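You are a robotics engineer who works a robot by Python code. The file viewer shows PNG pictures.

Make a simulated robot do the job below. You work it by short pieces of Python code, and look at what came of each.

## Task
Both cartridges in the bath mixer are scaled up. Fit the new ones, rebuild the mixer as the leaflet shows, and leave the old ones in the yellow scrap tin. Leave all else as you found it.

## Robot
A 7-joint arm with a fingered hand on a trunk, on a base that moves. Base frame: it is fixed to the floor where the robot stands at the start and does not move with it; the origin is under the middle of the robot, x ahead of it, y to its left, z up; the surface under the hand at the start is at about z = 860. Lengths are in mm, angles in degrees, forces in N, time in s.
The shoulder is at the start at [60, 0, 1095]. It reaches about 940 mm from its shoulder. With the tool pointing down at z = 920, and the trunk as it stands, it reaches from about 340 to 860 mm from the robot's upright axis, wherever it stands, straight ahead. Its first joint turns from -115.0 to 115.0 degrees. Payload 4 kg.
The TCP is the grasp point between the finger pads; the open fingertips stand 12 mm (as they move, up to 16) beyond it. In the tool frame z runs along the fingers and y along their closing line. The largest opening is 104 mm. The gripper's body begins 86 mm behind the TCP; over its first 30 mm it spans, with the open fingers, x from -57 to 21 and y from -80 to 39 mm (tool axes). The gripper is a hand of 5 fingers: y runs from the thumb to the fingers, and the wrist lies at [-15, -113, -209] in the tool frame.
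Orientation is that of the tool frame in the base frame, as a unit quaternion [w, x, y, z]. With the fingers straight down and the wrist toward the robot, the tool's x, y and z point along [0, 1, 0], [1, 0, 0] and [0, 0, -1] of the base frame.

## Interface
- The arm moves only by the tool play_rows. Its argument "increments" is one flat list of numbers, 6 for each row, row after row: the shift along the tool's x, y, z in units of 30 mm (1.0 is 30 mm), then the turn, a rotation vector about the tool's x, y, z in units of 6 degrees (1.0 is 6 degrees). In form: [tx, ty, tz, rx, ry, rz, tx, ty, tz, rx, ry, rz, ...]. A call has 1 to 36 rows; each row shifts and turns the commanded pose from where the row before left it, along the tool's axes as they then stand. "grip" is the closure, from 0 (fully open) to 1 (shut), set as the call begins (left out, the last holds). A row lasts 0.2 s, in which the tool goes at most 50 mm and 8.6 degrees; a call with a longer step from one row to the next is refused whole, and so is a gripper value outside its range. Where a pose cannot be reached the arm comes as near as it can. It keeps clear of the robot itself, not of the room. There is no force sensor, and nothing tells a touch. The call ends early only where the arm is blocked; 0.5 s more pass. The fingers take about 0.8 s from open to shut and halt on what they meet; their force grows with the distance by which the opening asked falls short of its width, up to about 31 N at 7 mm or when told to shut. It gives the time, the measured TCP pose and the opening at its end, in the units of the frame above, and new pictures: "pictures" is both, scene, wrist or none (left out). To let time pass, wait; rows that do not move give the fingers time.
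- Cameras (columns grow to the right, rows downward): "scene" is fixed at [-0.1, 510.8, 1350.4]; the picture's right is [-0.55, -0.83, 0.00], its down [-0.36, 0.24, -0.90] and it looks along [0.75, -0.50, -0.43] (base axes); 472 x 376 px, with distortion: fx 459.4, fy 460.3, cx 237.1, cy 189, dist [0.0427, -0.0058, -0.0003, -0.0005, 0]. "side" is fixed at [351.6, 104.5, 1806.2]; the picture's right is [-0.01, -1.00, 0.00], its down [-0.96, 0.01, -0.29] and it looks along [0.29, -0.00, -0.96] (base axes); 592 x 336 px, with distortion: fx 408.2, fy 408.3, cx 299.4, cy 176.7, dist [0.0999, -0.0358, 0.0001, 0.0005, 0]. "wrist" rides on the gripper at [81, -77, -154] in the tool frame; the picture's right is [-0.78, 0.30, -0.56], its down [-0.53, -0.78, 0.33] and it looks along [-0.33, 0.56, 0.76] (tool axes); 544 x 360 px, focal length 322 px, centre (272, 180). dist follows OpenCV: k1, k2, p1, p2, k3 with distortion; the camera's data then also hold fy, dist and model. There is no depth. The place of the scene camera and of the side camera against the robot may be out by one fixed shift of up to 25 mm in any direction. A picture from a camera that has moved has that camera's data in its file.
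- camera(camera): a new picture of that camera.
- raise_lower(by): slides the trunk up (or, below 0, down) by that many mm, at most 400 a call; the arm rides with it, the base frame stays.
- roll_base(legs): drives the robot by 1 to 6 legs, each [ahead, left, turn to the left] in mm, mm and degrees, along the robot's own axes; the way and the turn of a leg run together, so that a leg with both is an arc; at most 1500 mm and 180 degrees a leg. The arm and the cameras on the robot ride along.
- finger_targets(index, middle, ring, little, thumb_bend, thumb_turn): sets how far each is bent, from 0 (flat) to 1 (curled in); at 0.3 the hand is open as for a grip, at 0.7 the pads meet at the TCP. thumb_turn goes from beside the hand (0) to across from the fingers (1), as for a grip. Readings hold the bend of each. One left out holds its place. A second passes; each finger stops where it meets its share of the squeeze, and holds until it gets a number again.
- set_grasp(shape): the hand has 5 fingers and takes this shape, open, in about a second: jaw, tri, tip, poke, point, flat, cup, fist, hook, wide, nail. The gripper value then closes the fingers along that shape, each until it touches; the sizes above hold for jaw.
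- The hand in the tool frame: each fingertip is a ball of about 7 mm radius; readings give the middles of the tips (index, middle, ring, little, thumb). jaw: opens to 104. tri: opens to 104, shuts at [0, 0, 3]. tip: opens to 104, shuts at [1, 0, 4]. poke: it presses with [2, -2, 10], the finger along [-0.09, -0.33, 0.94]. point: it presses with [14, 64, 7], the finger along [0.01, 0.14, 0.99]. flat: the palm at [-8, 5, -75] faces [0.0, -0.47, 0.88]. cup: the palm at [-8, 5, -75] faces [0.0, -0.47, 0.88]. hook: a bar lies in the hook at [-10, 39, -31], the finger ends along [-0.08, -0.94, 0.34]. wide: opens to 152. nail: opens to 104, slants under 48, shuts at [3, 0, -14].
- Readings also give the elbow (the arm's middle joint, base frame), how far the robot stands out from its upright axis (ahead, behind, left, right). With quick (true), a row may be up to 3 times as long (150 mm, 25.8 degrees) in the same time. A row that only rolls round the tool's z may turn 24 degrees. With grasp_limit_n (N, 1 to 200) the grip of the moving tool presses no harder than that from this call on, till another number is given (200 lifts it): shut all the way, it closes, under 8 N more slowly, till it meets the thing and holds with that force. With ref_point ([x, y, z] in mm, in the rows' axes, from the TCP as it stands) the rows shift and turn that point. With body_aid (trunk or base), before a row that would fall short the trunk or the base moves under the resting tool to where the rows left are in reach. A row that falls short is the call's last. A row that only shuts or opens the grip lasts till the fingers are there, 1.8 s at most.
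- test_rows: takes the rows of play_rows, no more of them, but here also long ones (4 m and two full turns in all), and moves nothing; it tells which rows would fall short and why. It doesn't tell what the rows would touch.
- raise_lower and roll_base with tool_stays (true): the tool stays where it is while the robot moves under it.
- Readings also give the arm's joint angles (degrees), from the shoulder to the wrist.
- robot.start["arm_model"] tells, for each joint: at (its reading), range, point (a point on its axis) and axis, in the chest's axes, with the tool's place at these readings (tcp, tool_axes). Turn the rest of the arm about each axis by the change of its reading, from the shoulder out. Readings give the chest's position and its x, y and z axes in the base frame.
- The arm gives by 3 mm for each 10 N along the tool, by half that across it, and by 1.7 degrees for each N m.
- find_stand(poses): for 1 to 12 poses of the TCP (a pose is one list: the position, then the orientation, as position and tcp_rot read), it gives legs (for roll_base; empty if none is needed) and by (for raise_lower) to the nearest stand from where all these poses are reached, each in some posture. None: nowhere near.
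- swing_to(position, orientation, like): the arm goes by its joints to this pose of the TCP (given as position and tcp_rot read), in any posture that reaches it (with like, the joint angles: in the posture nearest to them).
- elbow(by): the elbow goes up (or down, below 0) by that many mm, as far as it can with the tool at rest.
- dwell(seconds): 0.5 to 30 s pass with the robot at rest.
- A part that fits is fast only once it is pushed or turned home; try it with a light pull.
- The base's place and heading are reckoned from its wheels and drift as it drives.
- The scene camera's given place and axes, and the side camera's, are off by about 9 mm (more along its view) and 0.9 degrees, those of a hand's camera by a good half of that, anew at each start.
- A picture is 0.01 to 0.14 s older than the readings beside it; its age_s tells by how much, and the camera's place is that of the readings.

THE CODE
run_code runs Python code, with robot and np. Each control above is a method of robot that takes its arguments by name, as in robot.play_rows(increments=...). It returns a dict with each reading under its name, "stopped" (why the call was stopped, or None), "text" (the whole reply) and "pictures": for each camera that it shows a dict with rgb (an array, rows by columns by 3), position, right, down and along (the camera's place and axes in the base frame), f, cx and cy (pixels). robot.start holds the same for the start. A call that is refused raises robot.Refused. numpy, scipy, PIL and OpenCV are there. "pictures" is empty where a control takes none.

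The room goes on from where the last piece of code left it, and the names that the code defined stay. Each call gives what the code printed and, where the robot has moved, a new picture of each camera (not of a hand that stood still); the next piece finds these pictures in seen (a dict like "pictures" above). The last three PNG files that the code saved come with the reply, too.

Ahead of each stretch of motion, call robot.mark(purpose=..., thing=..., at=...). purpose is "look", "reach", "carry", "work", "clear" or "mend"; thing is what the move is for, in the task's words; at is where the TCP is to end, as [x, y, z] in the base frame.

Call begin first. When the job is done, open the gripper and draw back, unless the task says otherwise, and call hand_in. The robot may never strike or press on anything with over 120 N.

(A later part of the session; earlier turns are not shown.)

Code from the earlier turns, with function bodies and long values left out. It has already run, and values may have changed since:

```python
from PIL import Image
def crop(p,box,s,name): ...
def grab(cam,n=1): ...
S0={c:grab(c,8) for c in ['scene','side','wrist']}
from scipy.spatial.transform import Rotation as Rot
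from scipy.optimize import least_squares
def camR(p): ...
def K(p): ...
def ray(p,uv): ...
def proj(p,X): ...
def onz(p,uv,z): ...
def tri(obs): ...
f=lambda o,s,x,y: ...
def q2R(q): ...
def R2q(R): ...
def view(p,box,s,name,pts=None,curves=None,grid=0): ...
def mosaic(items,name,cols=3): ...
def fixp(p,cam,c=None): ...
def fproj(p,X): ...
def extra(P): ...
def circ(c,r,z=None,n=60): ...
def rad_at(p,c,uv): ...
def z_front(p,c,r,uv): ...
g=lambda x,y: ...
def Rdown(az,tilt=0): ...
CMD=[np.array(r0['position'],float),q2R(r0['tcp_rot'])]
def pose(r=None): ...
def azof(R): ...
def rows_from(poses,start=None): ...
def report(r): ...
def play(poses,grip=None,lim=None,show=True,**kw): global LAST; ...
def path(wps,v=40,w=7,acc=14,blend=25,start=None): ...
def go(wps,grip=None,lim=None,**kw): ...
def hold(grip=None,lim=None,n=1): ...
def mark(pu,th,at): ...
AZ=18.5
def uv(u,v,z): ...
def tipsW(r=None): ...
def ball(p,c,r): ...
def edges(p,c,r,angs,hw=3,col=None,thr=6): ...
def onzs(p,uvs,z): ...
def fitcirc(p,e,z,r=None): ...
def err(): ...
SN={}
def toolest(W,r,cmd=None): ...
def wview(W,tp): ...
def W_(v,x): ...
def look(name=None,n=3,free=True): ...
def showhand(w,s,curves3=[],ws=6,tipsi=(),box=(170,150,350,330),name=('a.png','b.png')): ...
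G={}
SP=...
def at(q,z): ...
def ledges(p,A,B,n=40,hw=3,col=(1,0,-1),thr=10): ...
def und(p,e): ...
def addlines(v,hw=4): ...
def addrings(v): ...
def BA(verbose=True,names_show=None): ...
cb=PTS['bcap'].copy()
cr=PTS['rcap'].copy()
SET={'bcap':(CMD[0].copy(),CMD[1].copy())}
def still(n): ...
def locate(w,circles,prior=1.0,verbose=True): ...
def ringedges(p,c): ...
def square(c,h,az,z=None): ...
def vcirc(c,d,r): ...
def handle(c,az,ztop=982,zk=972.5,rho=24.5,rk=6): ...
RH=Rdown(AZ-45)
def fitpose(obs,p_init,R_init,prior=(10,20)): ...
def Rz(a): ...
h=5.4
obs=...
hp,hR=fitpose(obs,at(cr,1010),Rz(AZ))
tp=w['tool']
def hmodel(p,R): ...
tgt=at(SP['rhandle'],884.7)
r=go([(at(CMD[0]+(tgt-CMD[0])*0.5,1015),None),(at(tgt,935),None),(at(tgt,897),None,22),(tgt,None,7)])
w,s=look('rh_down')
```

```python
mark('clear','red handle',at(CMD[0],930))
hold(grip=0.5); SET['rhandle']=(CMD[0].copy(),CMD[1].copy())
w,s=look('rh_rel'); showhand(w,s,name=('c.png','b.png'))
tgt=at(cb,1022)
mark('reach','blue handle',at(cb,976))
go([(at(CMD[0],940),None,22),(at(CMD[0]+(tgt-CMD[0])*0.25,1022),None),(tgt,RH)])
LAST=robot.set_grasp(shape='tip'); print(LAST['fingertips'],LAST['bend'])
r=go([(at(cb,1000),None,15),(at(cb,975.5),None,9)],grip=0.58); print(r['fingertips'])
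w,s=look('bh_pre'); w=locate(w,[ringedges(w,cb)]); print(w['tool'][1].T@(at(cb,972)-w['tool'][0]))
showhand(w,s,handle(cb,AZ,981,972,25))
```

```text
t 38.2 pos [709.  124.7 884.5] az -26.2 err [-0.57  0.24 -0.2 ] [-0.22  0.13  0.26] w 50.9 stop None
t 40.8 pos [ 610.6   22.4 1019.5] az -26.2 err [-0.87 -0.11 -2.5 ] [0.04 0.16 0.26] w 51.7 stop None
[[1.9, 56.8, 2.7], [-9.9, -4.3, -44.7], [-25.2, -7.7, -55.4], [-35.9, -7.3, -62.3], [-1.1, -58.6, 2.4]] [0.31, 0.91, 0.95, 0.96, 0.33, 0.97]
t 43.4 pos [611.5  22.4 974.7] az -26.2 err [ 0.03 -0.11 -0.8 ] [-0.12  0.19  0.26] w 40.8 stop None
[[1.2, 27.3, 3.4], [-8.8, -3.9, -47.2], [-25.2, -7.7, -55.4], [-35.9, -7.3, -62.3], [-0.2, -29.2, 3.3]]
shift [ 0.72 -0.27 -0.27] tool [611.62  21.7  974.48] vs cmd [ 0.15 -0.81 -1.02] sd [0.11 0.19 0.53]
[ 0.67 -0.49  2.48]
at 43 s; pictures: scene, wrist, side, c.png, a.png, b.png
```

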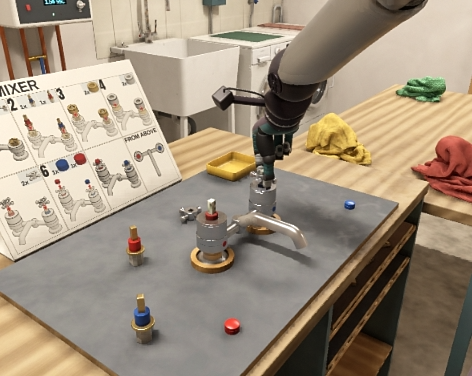

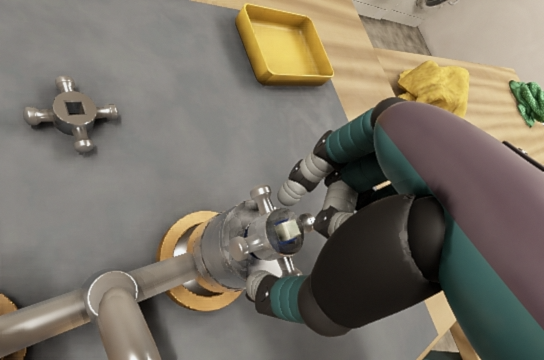

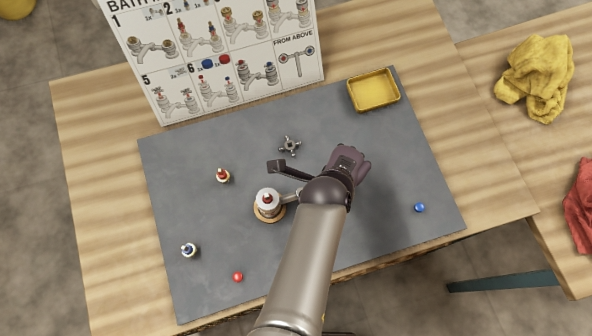

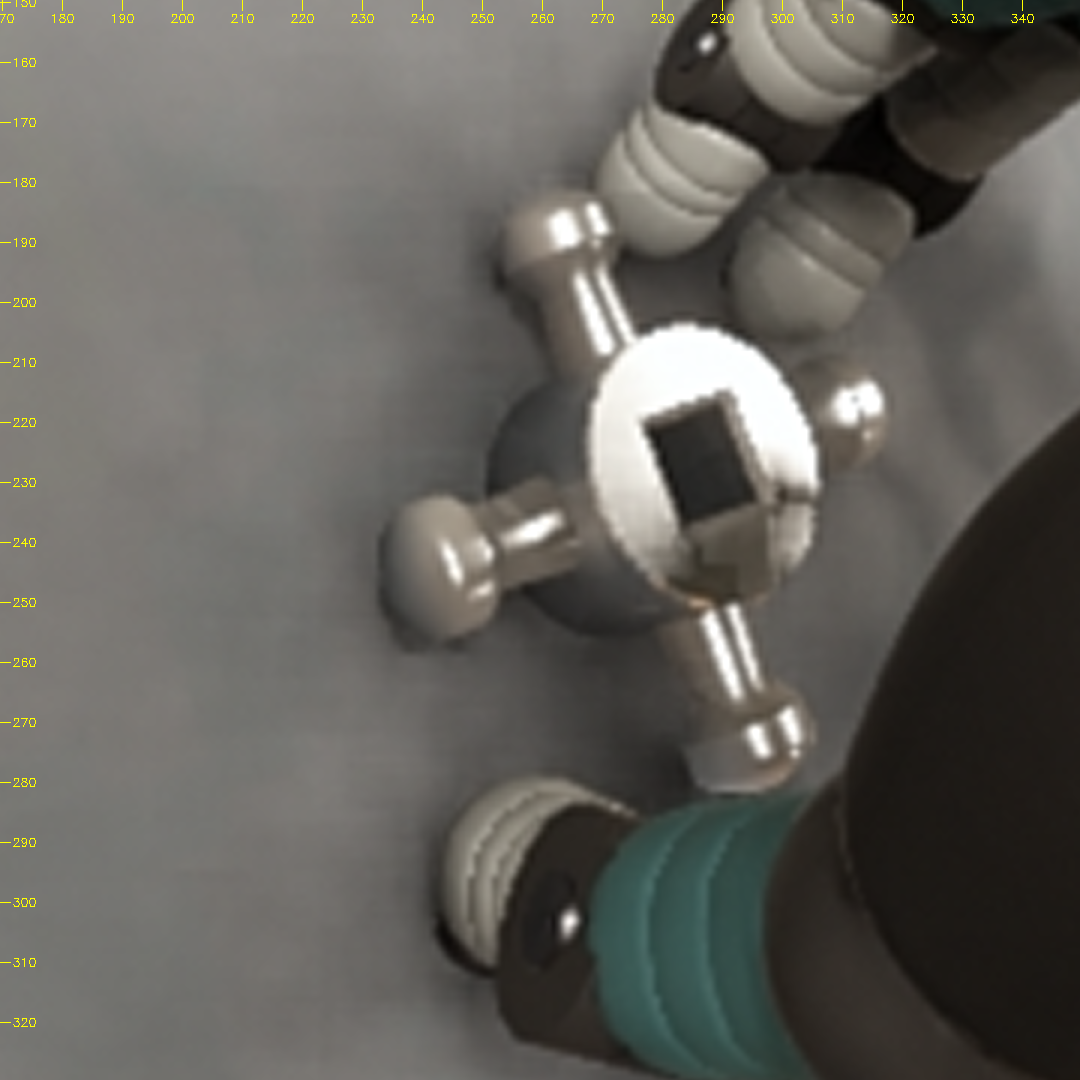

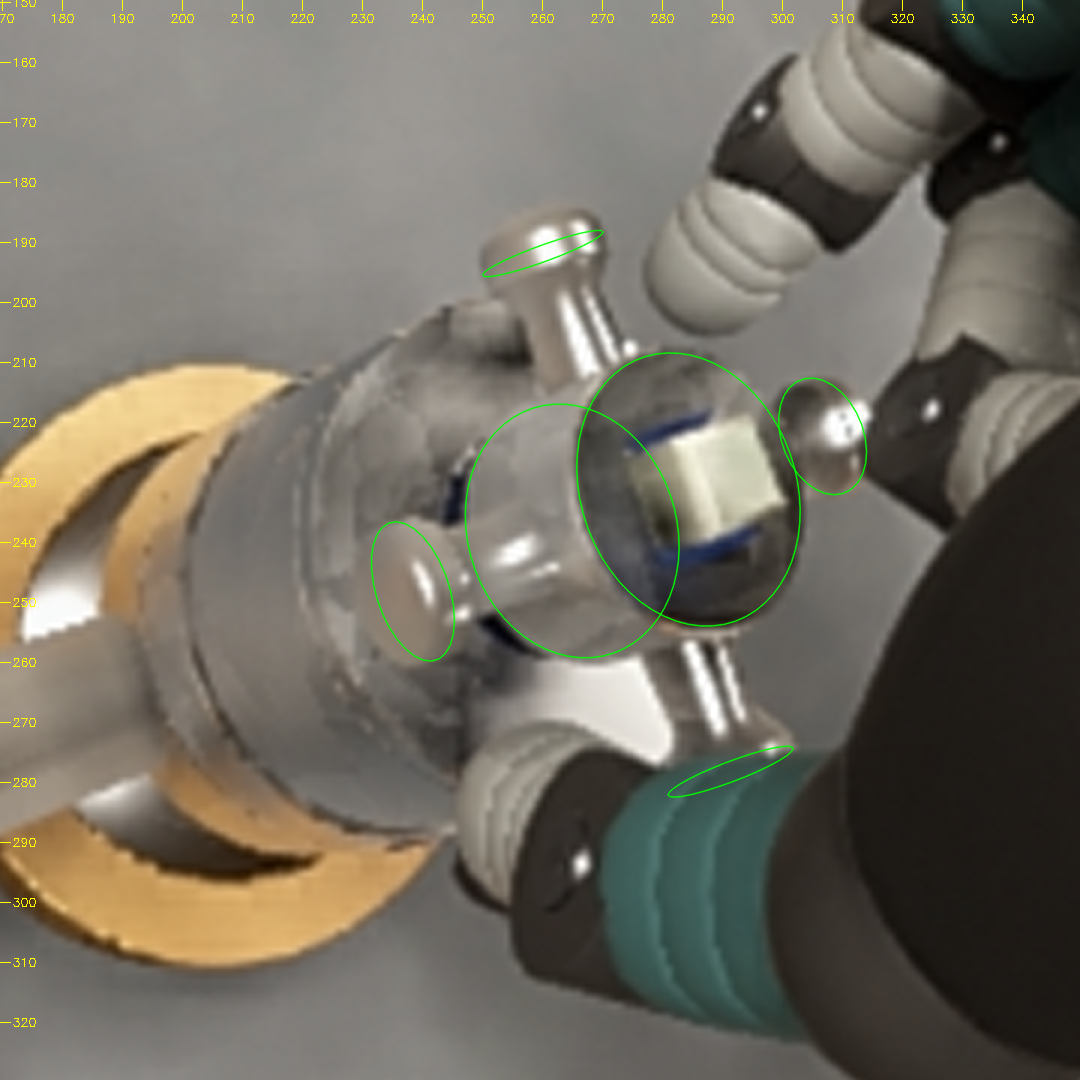

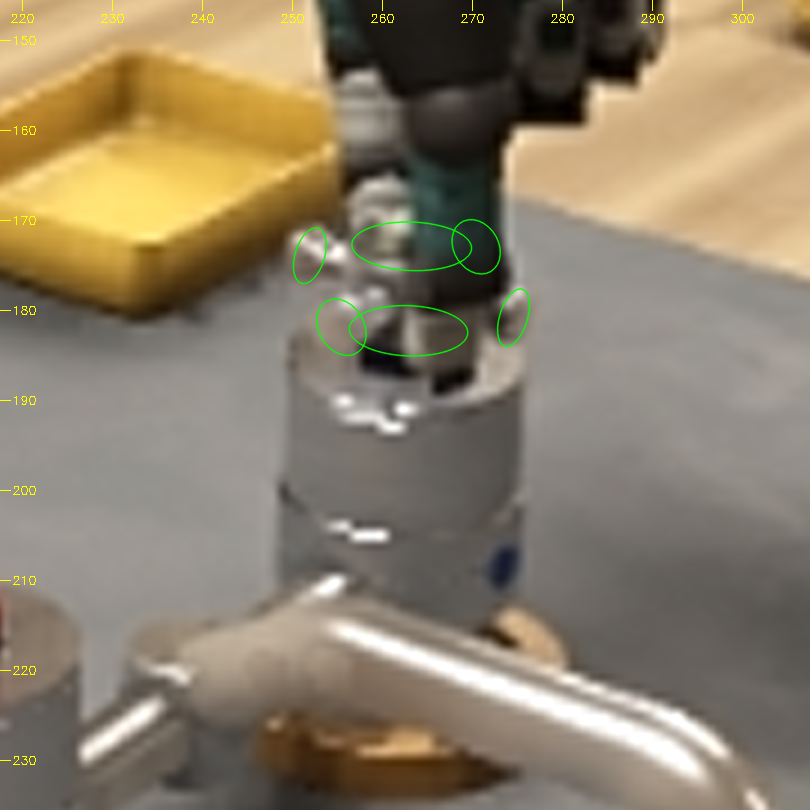

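```python
r=play([(CMD[0]+[0,0,2.5],CMD[1])]*5,grip=1,lim=12); print(r['fingertips'])
w,s=look('bh_grip',free=False); G['bhandle']=(CMD[0].copy(),CMD[1].copy())
showhand(w,s,name=('c.png','b.png'))
mark('work','blue handle',CMD[0]+[0,0,38])
r=go([(CMD[0]+[0,0,9],None,3),(CMD[0]+[0,0,38],None,7)]); print(r['fingertips'])
w,s=look('bh_up'); showhand(w,s,handle(cb,AZ,981+38,972+38,25))
```

```text
t 45.1 pos [609.4  21.2 976.1] az -26.2 err [-2.07 -1.31 -1.9 ] [-0.12  0.19  0.26] w 21.2 stop None
[[0.9, 18.2, 3.9], [-9.6, -2.7, -51.5], [-24.8, -7.5, -58.7], [-35.5, -7.6, -64.9], [-0.3, -17.8, 3.1]]
t 47.2 pos [ 612.4   22.2 1015.3] az -26.2 err [ 0.93 -0.31 -0.7 ] [-0.12  0.19  0.26] w 19.9 stop None
[[0.9, 18.2, 3.9], [-9.5, -1.5, -59.5], [-24.8, -3.9, -66.3], [-37.4, -5.1, -71.0], [0.0, -16.2, 2.9]]
at 47 s; pictures: scene, wrist, side, c.png, a.png, b.png
```

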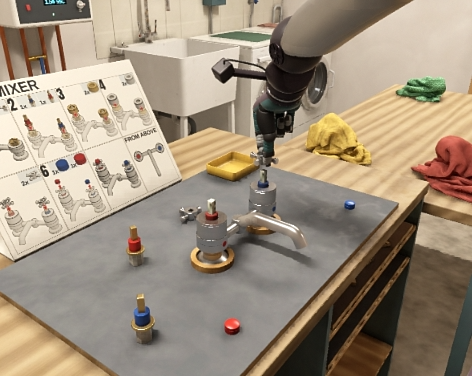

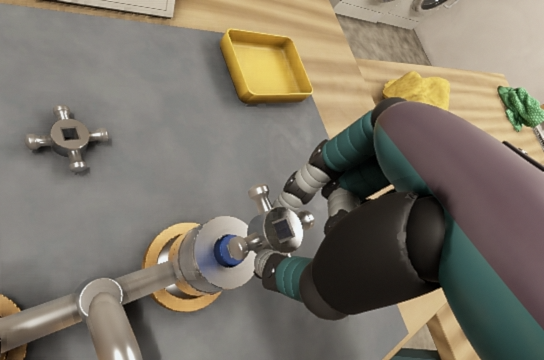

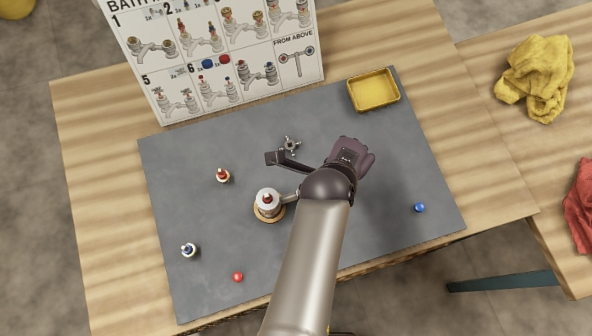

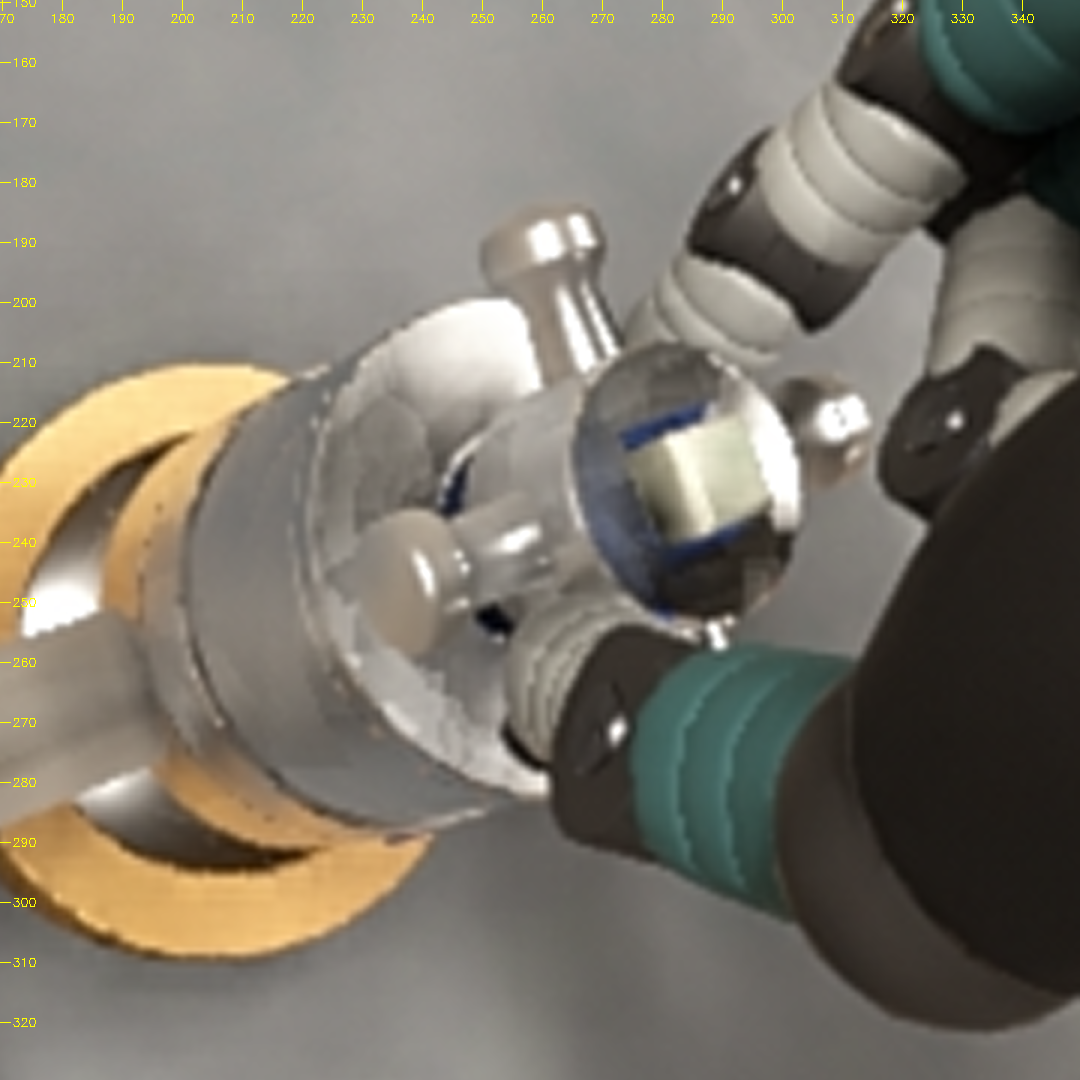

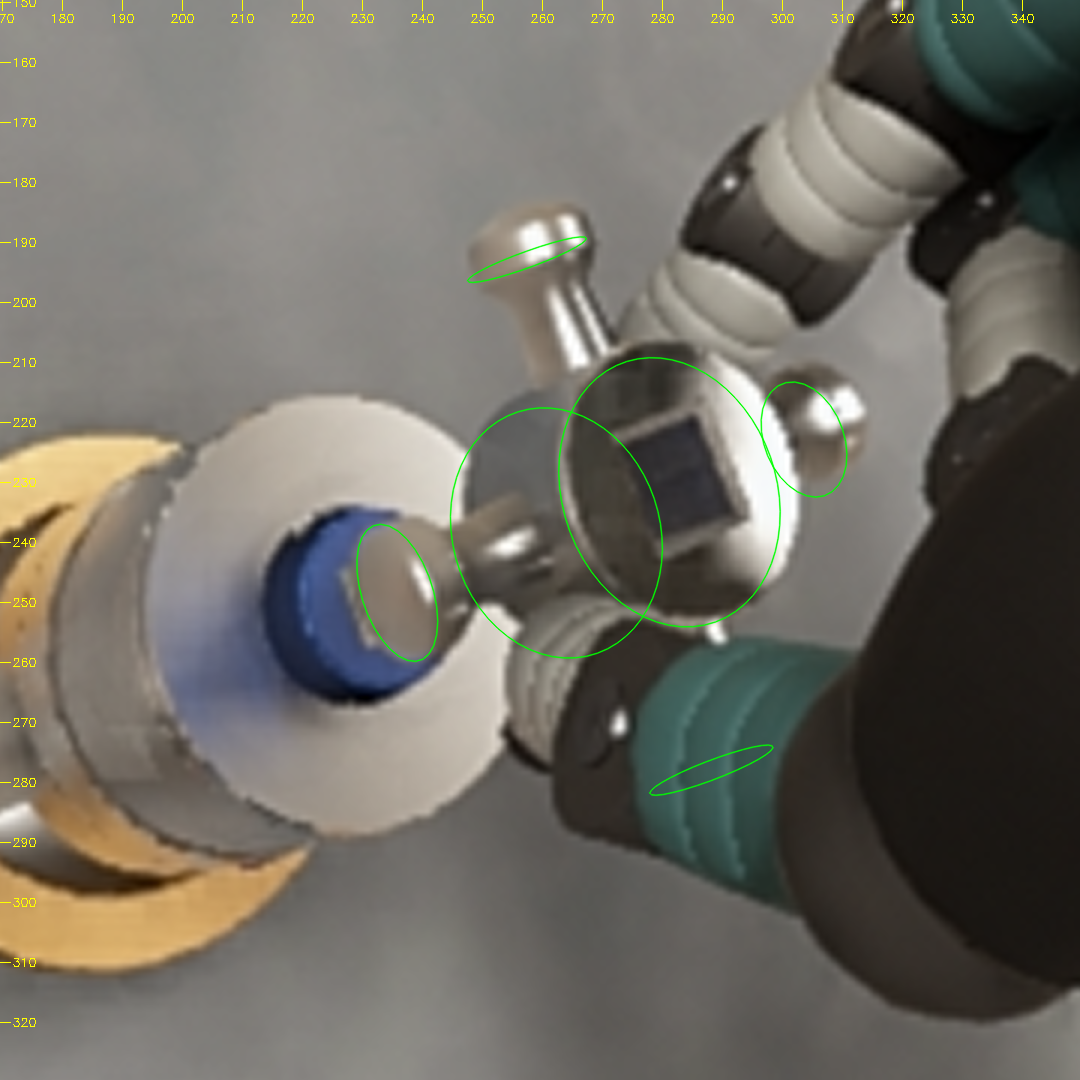

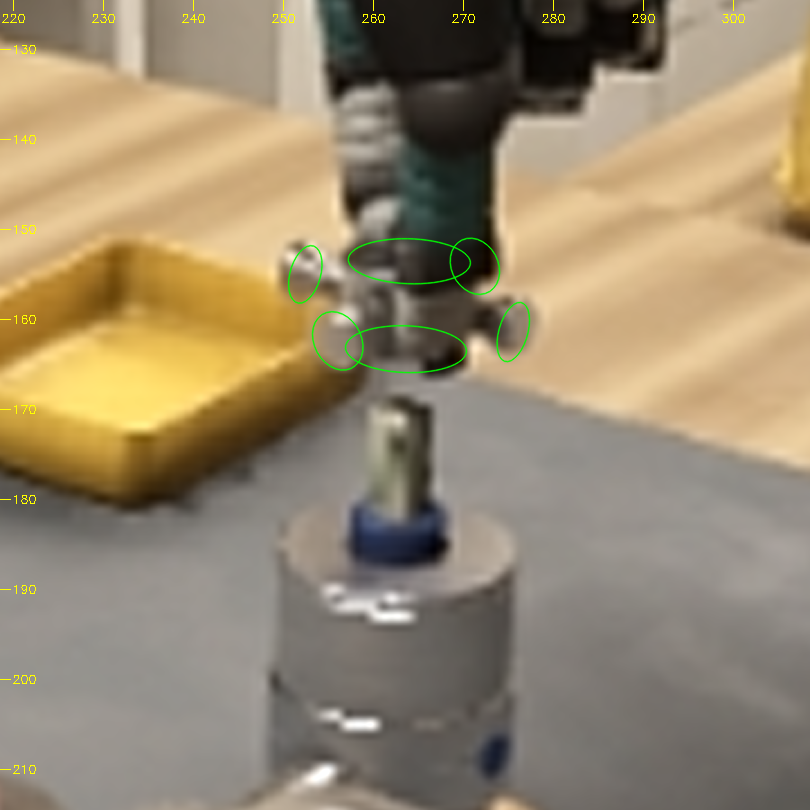

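```python
tgt=at(SP['bhandle'],884.8)
mark('carry','blue handle',tgt)
r=go([(at(CMD[0]+(tgt-CMD[0])*0.45,1016),None),(at(tgt,935),None),(at(tgt,897),None,22),(tgt,None,7)]); print(r['fingertips'])
w,s=look('bh_down'); print(w['tool'][0])
mark('clear','blue handle',at(CMD[0],930))
hold(grip=0.58); SET['bhandle']=(CMD[0].copy(),CMD[1].copy())
w2_,s=look('bh_rel'); 
Image.fromarray(np.hstack([view(x,(210,160,340,300),5,None,grid=10) for x in (w,w2_)])).save('c.png')
tgt=at(cb,1005)
mark('reach','blue sleeve',at(cb,945))
go([(at(CMD[0],935),None,22),(at(CMD[0]+(tgt-CMD[0])*0.35,1012),Rdown(AZ-28)),(tgt,Rdown(AZ))])
LAST=robot.set_grasp(shape='tri')
r=go([(at(cb,970),None,20),(at(cb,946),None,10)],grip=0.3); print(r['fingertips'])
w,s=look('bs_pre'); w=locate(w,[ringedges(w,cb)]); print(w['tool'][1].T@(at(cb,942)-w['tool'][0]))
showhand(w,s,[circ(cb,25,955),circ(cb,25,928)],box=(170,140,370,340),ws=5)
```

```text
t 50.2 pos [ 669.8 -148.5  883.7] az -26.2 err [ 1.03 -0.95 -1.1 ] [0.04 0.16 0.26] w 19.9 stop None
[[0.9, 18.2, 3.9], [-9.5, -1.5, -59.5], [-24.8, -3.9, -66.3], [-37.4, -5.1, -71.0], [1.4, -16.3, 2.7]]
[ 668.39 -148.16  884.82]
t 51.8 pos [ 669.3 -147.5  883.8] az -26.2 err [ 0.53  0.05 -1.  ] [0.04 0.16 0.26] w 45.7 stop None
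t 54.5 pos [ 612.6   22.6 1002.3] az 18.6 err [ 1.13  0.09 -2.7 ] [-0.32 -0.05  0.05] w 45.4 stop None
t 57.0 pos [610.5  22.9 946.4] az 18.4 err [-0.97  0.39  0.4 ] [-0.19  0.13 -0.11] w 73.1 stop None
[[8.7, 42.9, 3.6], [-9.3, 42.7, 4.4], [-24.4, -6.9, -55.1], [-36.5, -7.9, -60.7], [0.7, -44.0, 2.3]]
shift [-0.32 -0.13  0.14] tool [610.66  22.62 946.11] vs cmd [-0.81  0.12  0.11] sd [0.17 0.14 0.47]
[-0.36  0.74  4.11]
at 57 s; pictures: scene, wrist, side, c.png, a.png, b.png
```

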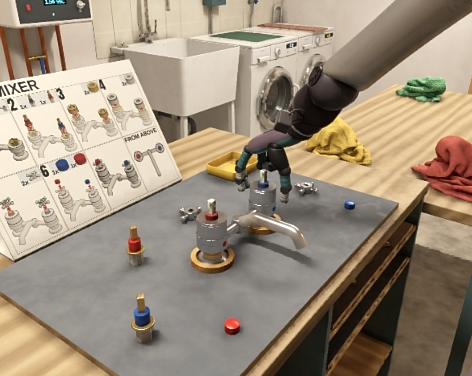

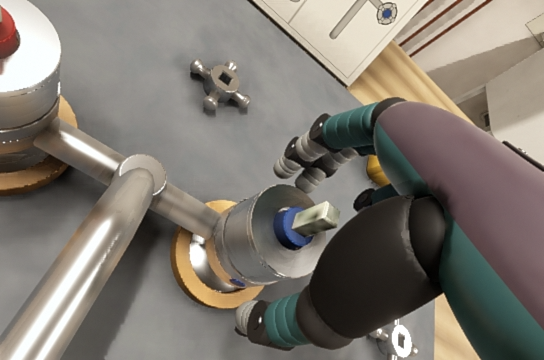

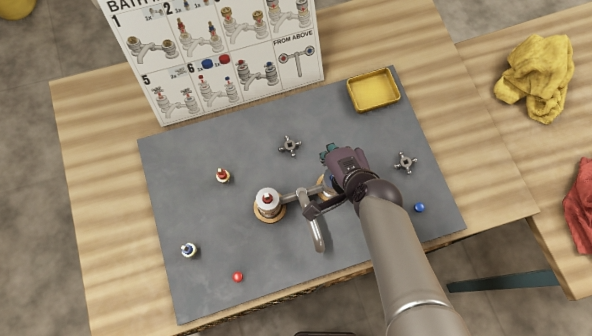

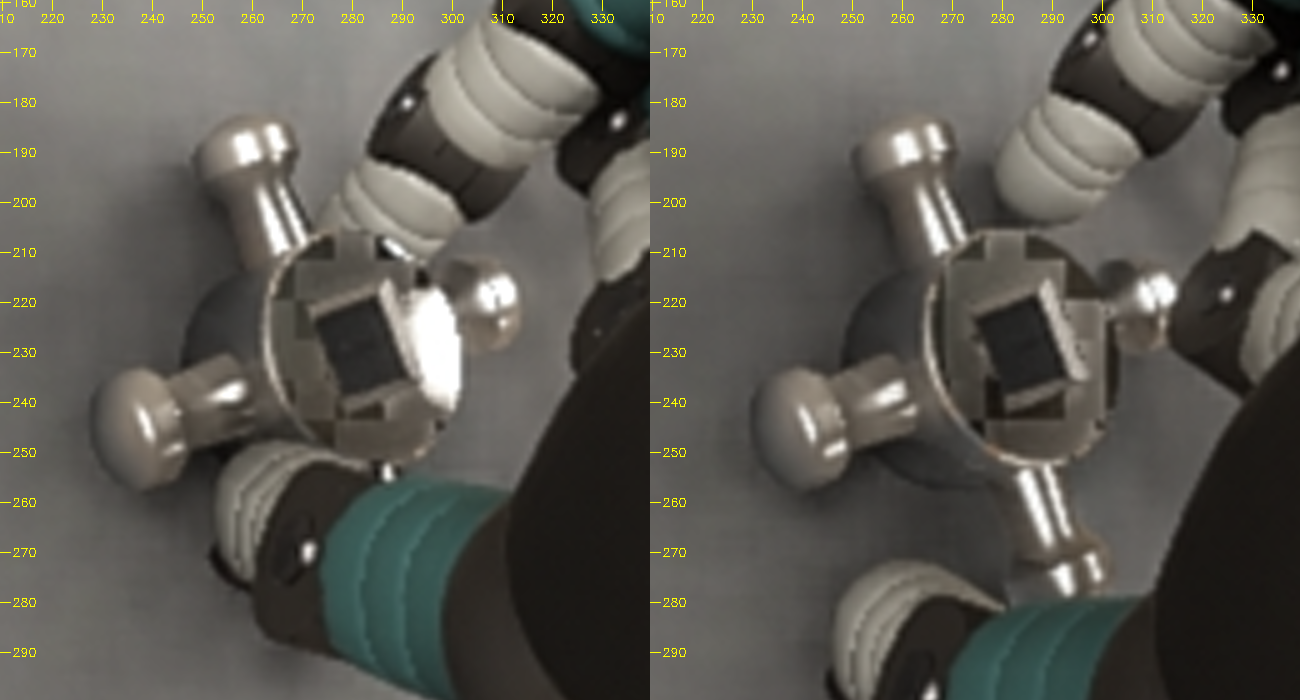

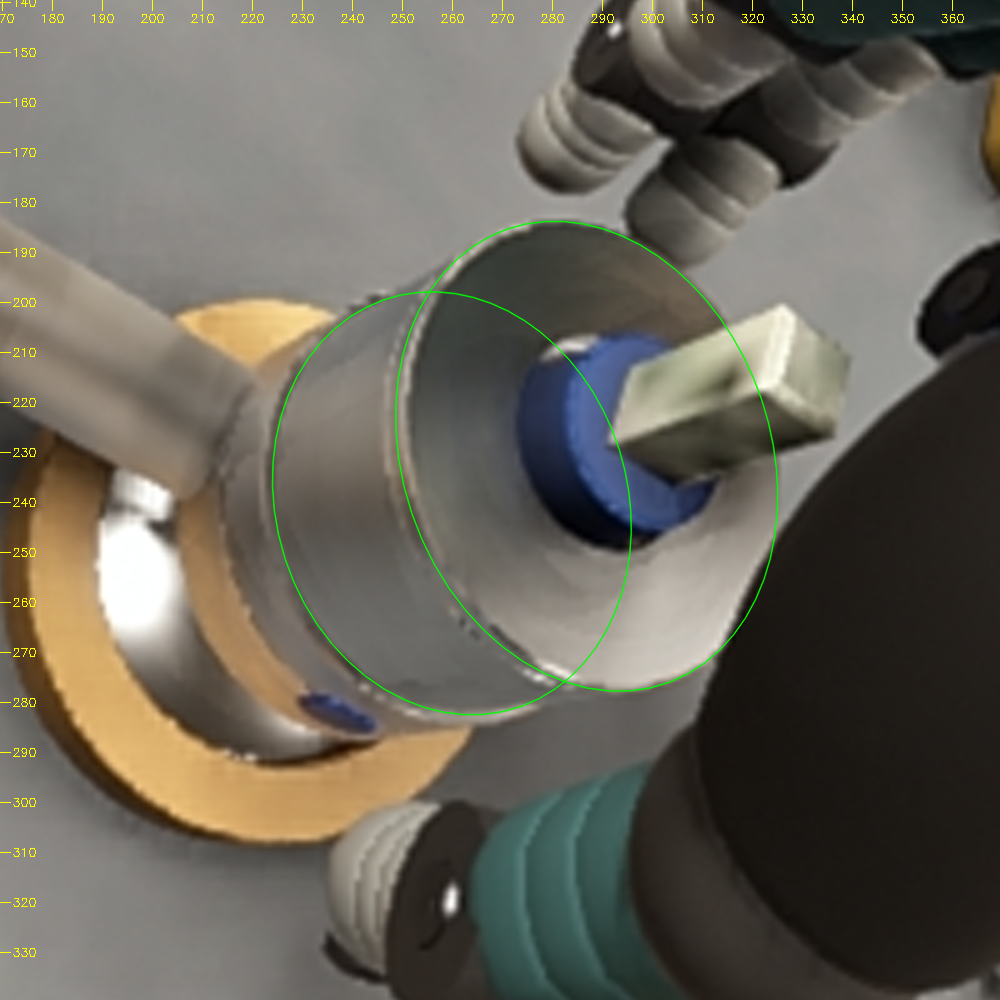

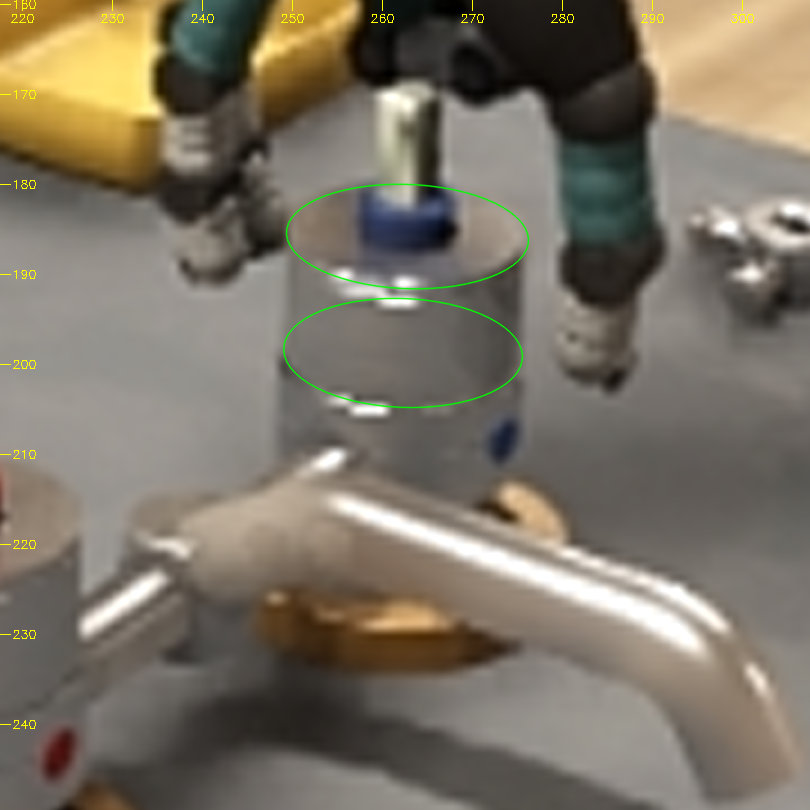

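```python
r=hold(grip=1,lim=15); print(r['fingertips'])
w,s=look('bs_grip',free=False); G['bshroud']=(CMD[0].copy(),CMD[1].copy())
showhand(w,s,name=('c.png','b.png'),box=(170,140,370,340),ws=5)
mark('work','blue sleeve',CMD[0]+[0,0,70])
r=go([(CMD[0]+[0,0,12],None,3.5)]); print(r['fingertips'])
w,s=look('bs_up1'); showhand(w,s,[circ(cb,25,955+12)],box=(170,140,370,340),ws=5)
```

```text
t 59.0 pos [611.   22.7 946.2] az 18.4 err [-0.47  0.19  0.2 ] [-0.19  0.13 -0.11] w 41.1 stop None
[[8.8, 27.0, 3.9], [-7.6, 27.2, 3.6], [-26.3, -7.4, -60.6], [-36.4, -6.8, -66.3], [0.6, -30.8, 3.3]]
t 60.3 pos [610.8  23.8 956.1] az 18.4 err [-0.67  1.29 -1.9 ] [-0.25  0.04 -0.11] w 40.9 stop None
[[8.8, 27.0, 3.9], [-7.6, 27.2, 3.6], [-24.7, -4.5, -64.1], [-37.0, -5.6, -70.0], [0.6, -30.8, 3.3]]
at 60 s; pictures: scene, wrist, side, c.png, a.png, b.png
```

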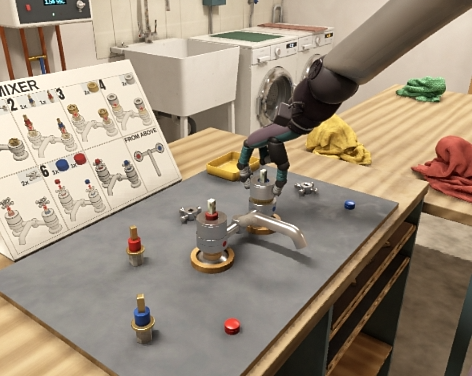

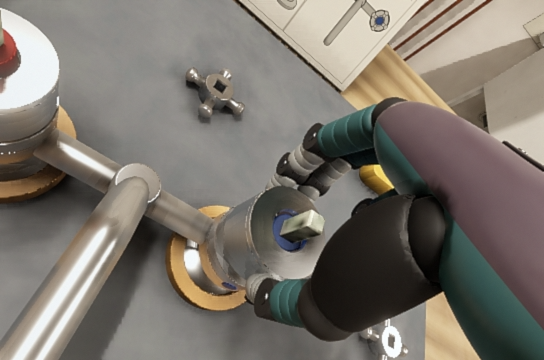

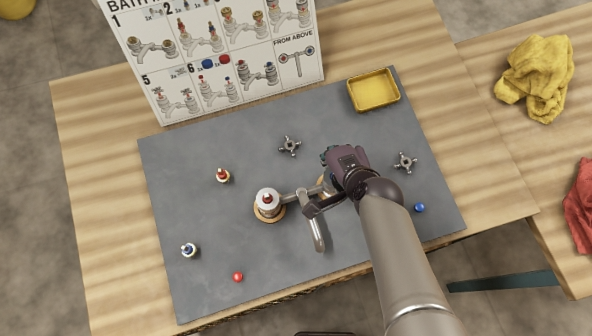

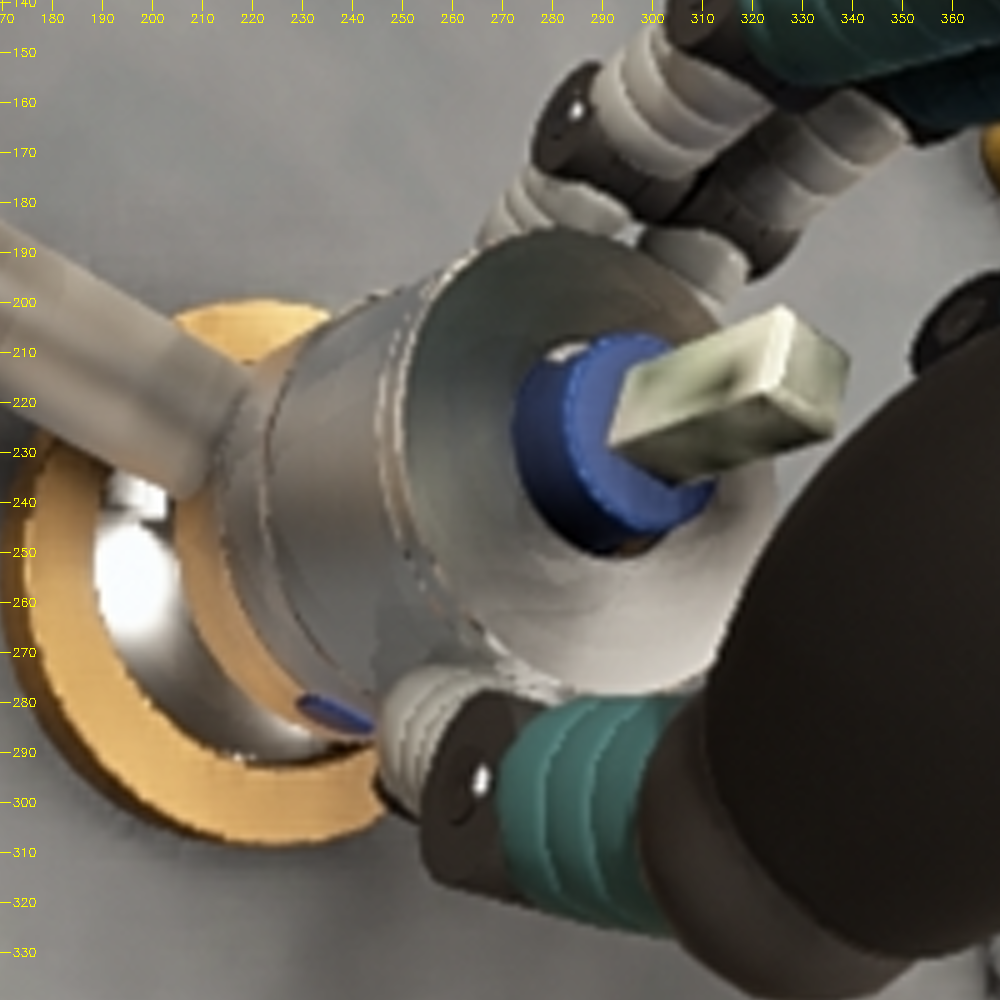

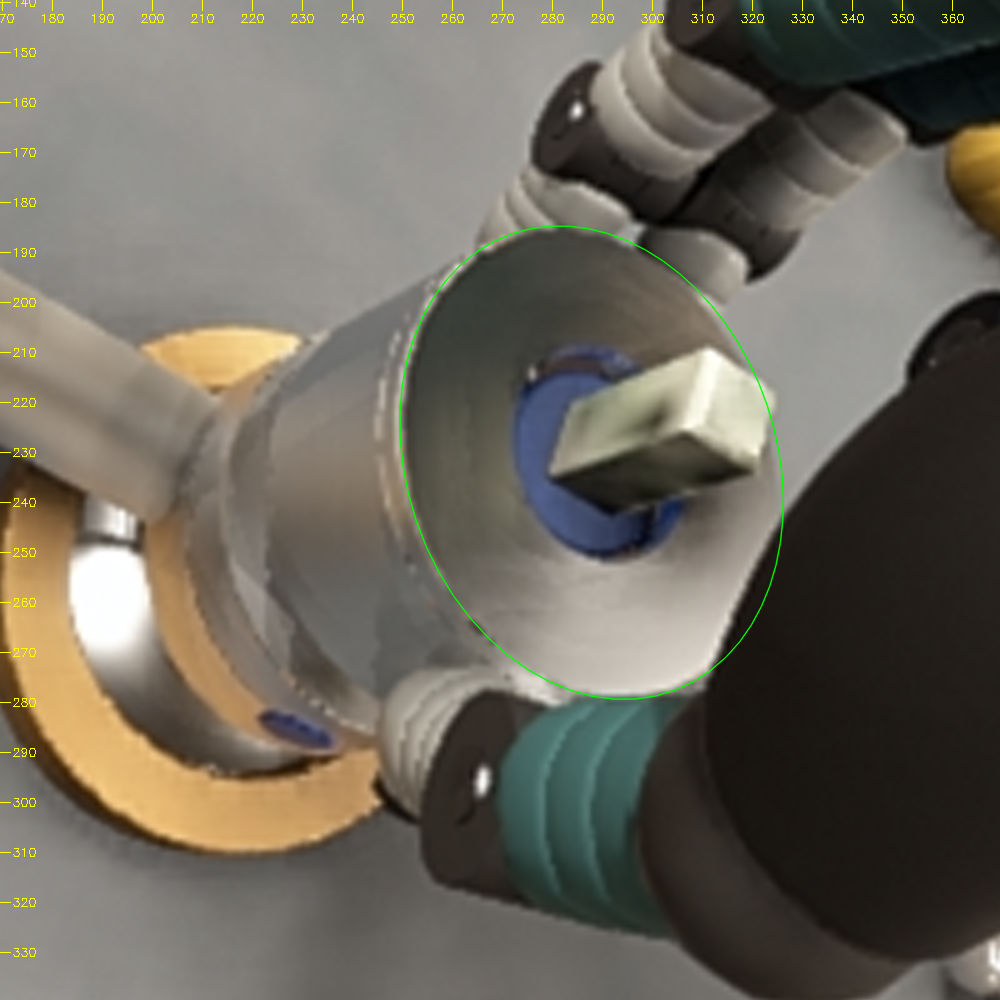

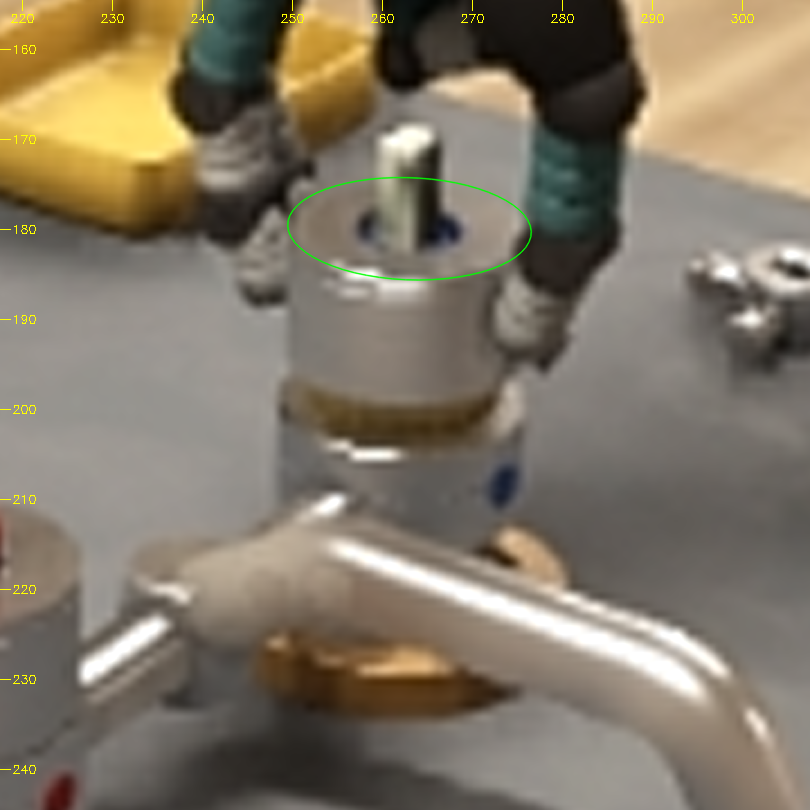

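```python
tgt=at(SP['bshroud'],889.5)
mark('carry','blue sleeve',tgt)
r=go([(at(CMD[0],985),None,12),(at(CMD[0],1028),None,25),(at(CMD[0]+(tgt-CMD[0])*0.6,1025),None),(at(tgt,950),None),(at(tgt,902),None,22),(tgt,None,7)],blend=15); print(r['fingertips'])
w,s=look('bs_down'); print(w['tool'][0])
mark('clear','blue sleeve',at(CMD[0],930))
hold(grip=0.36); SET['bshroud']=(CMD[0].copy(),CMD[1].copy())
w2_,s=look('bs_rel',n=6); 
Image.fromarray(np.hstack([view(x,(210,160,340,300),5,None,grid=10) for x in (w,w2_)])).save('c.png')
view(s,(238,160,288,220),16,'a.png',grid=10,curves=[fproj(s,circ(cb,20,z)) for z in (930,950)])
sd2=fixp(grab('side',6),'side'); view(sd2,(310,155,360,205),16,'b.png',grid=10)
```

```text
t 63.4 pos [533.3 -92.7 889.9] az 18.4 err [-1.01 -0.34  0.4 ] [-0.25  0.04 -0.11] w 40.9 stop None
[[8.8, 27.0, 3.9], [-7.7, 25.3, 3.7], [-24.7, -4.5, -64.1], [-37.0, -5.6, -70.0], [0.6, -30.8, 3.3]]
[533.71 -92.72 889.74]
t 65.1 pos [534.7 -92.4 887.2] az 18.4 err [ 0.39 -0.04 -2.3 ] [-0.25  0.04 -0.11] w 66.9 stop None
at 65 s; pictures: scene, wrist, side, c.png, a.png, b.png
```

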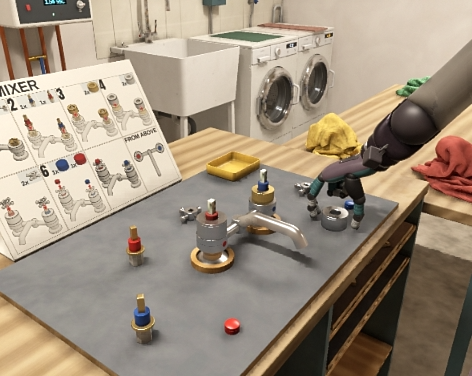

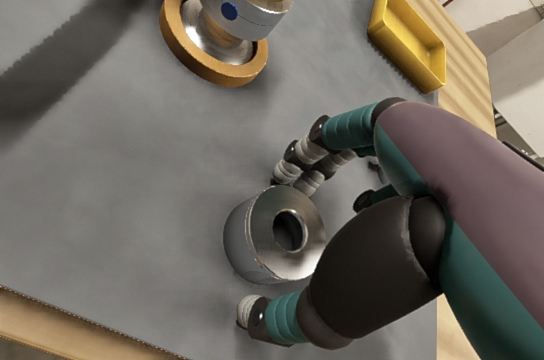

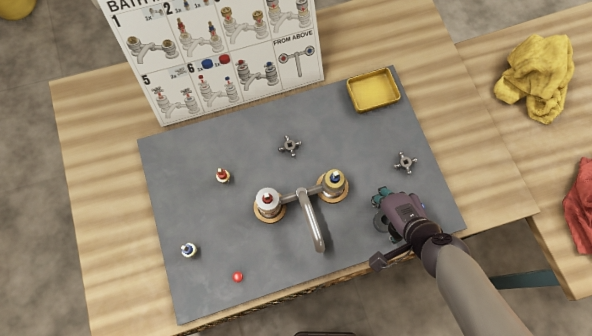

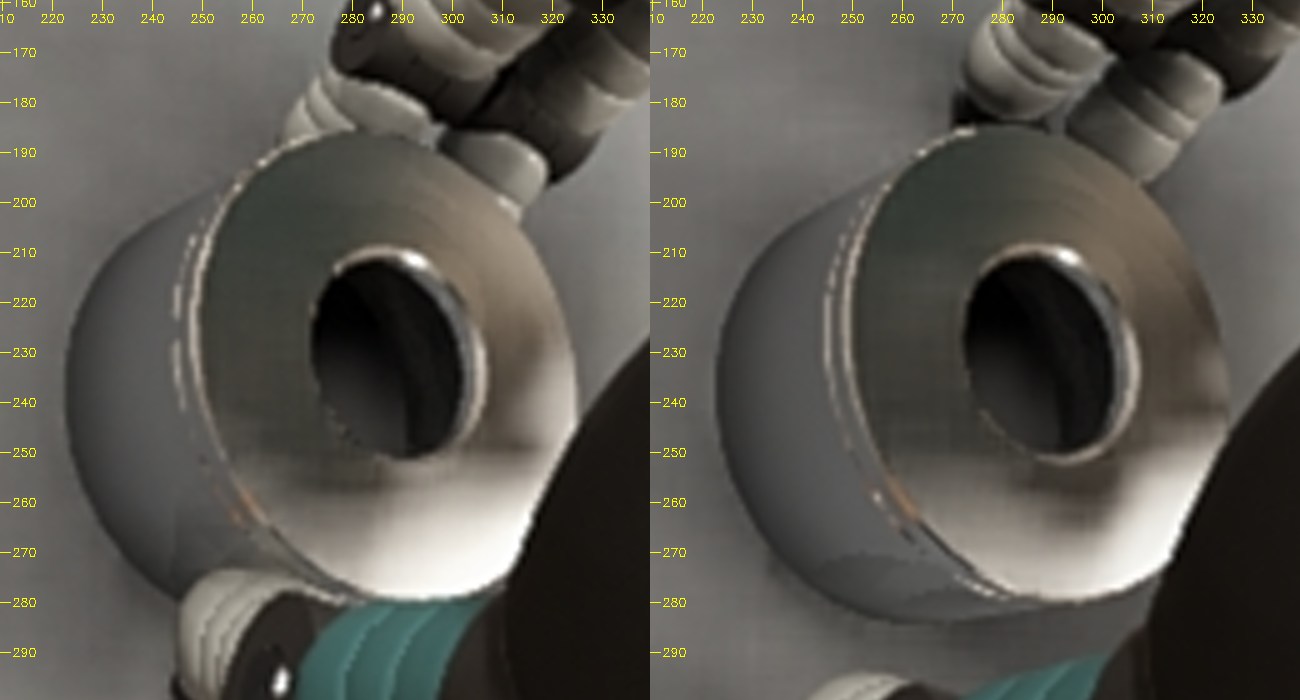

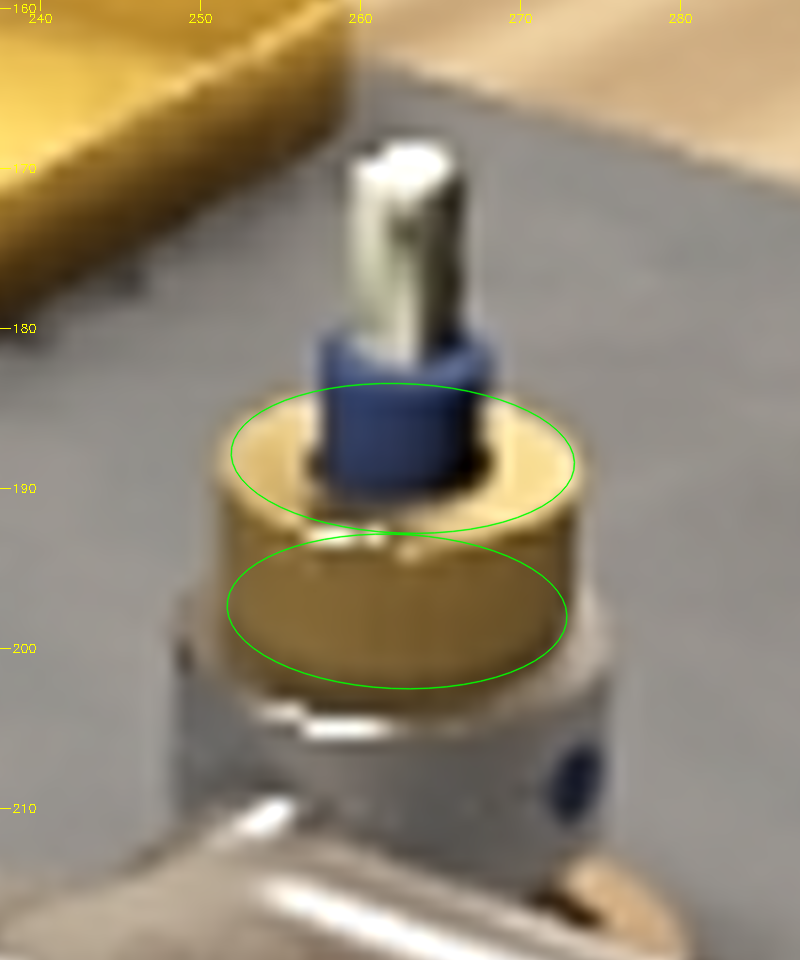

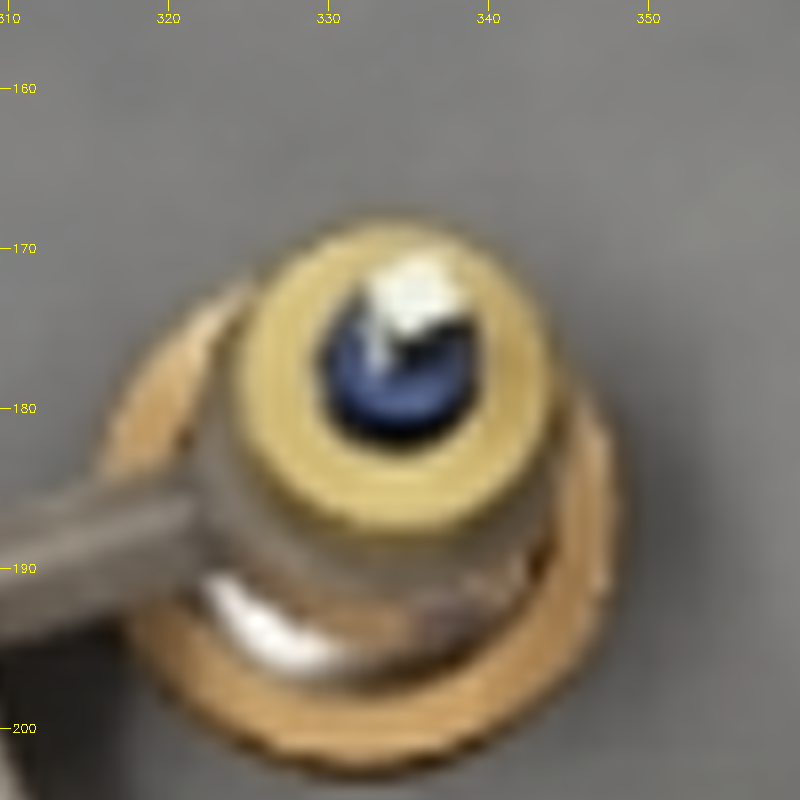

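```python
view(SN['rcap_up'][0],(310,0,544,110),6,'a.png')
view(SN['w4'][0],(370,0,544,110),7,'b.png')
view(S0['side'],(115,0,260,70),9,'c.png')
```

```text
at 65 s; pictures: a.png, b.png, c.png
```

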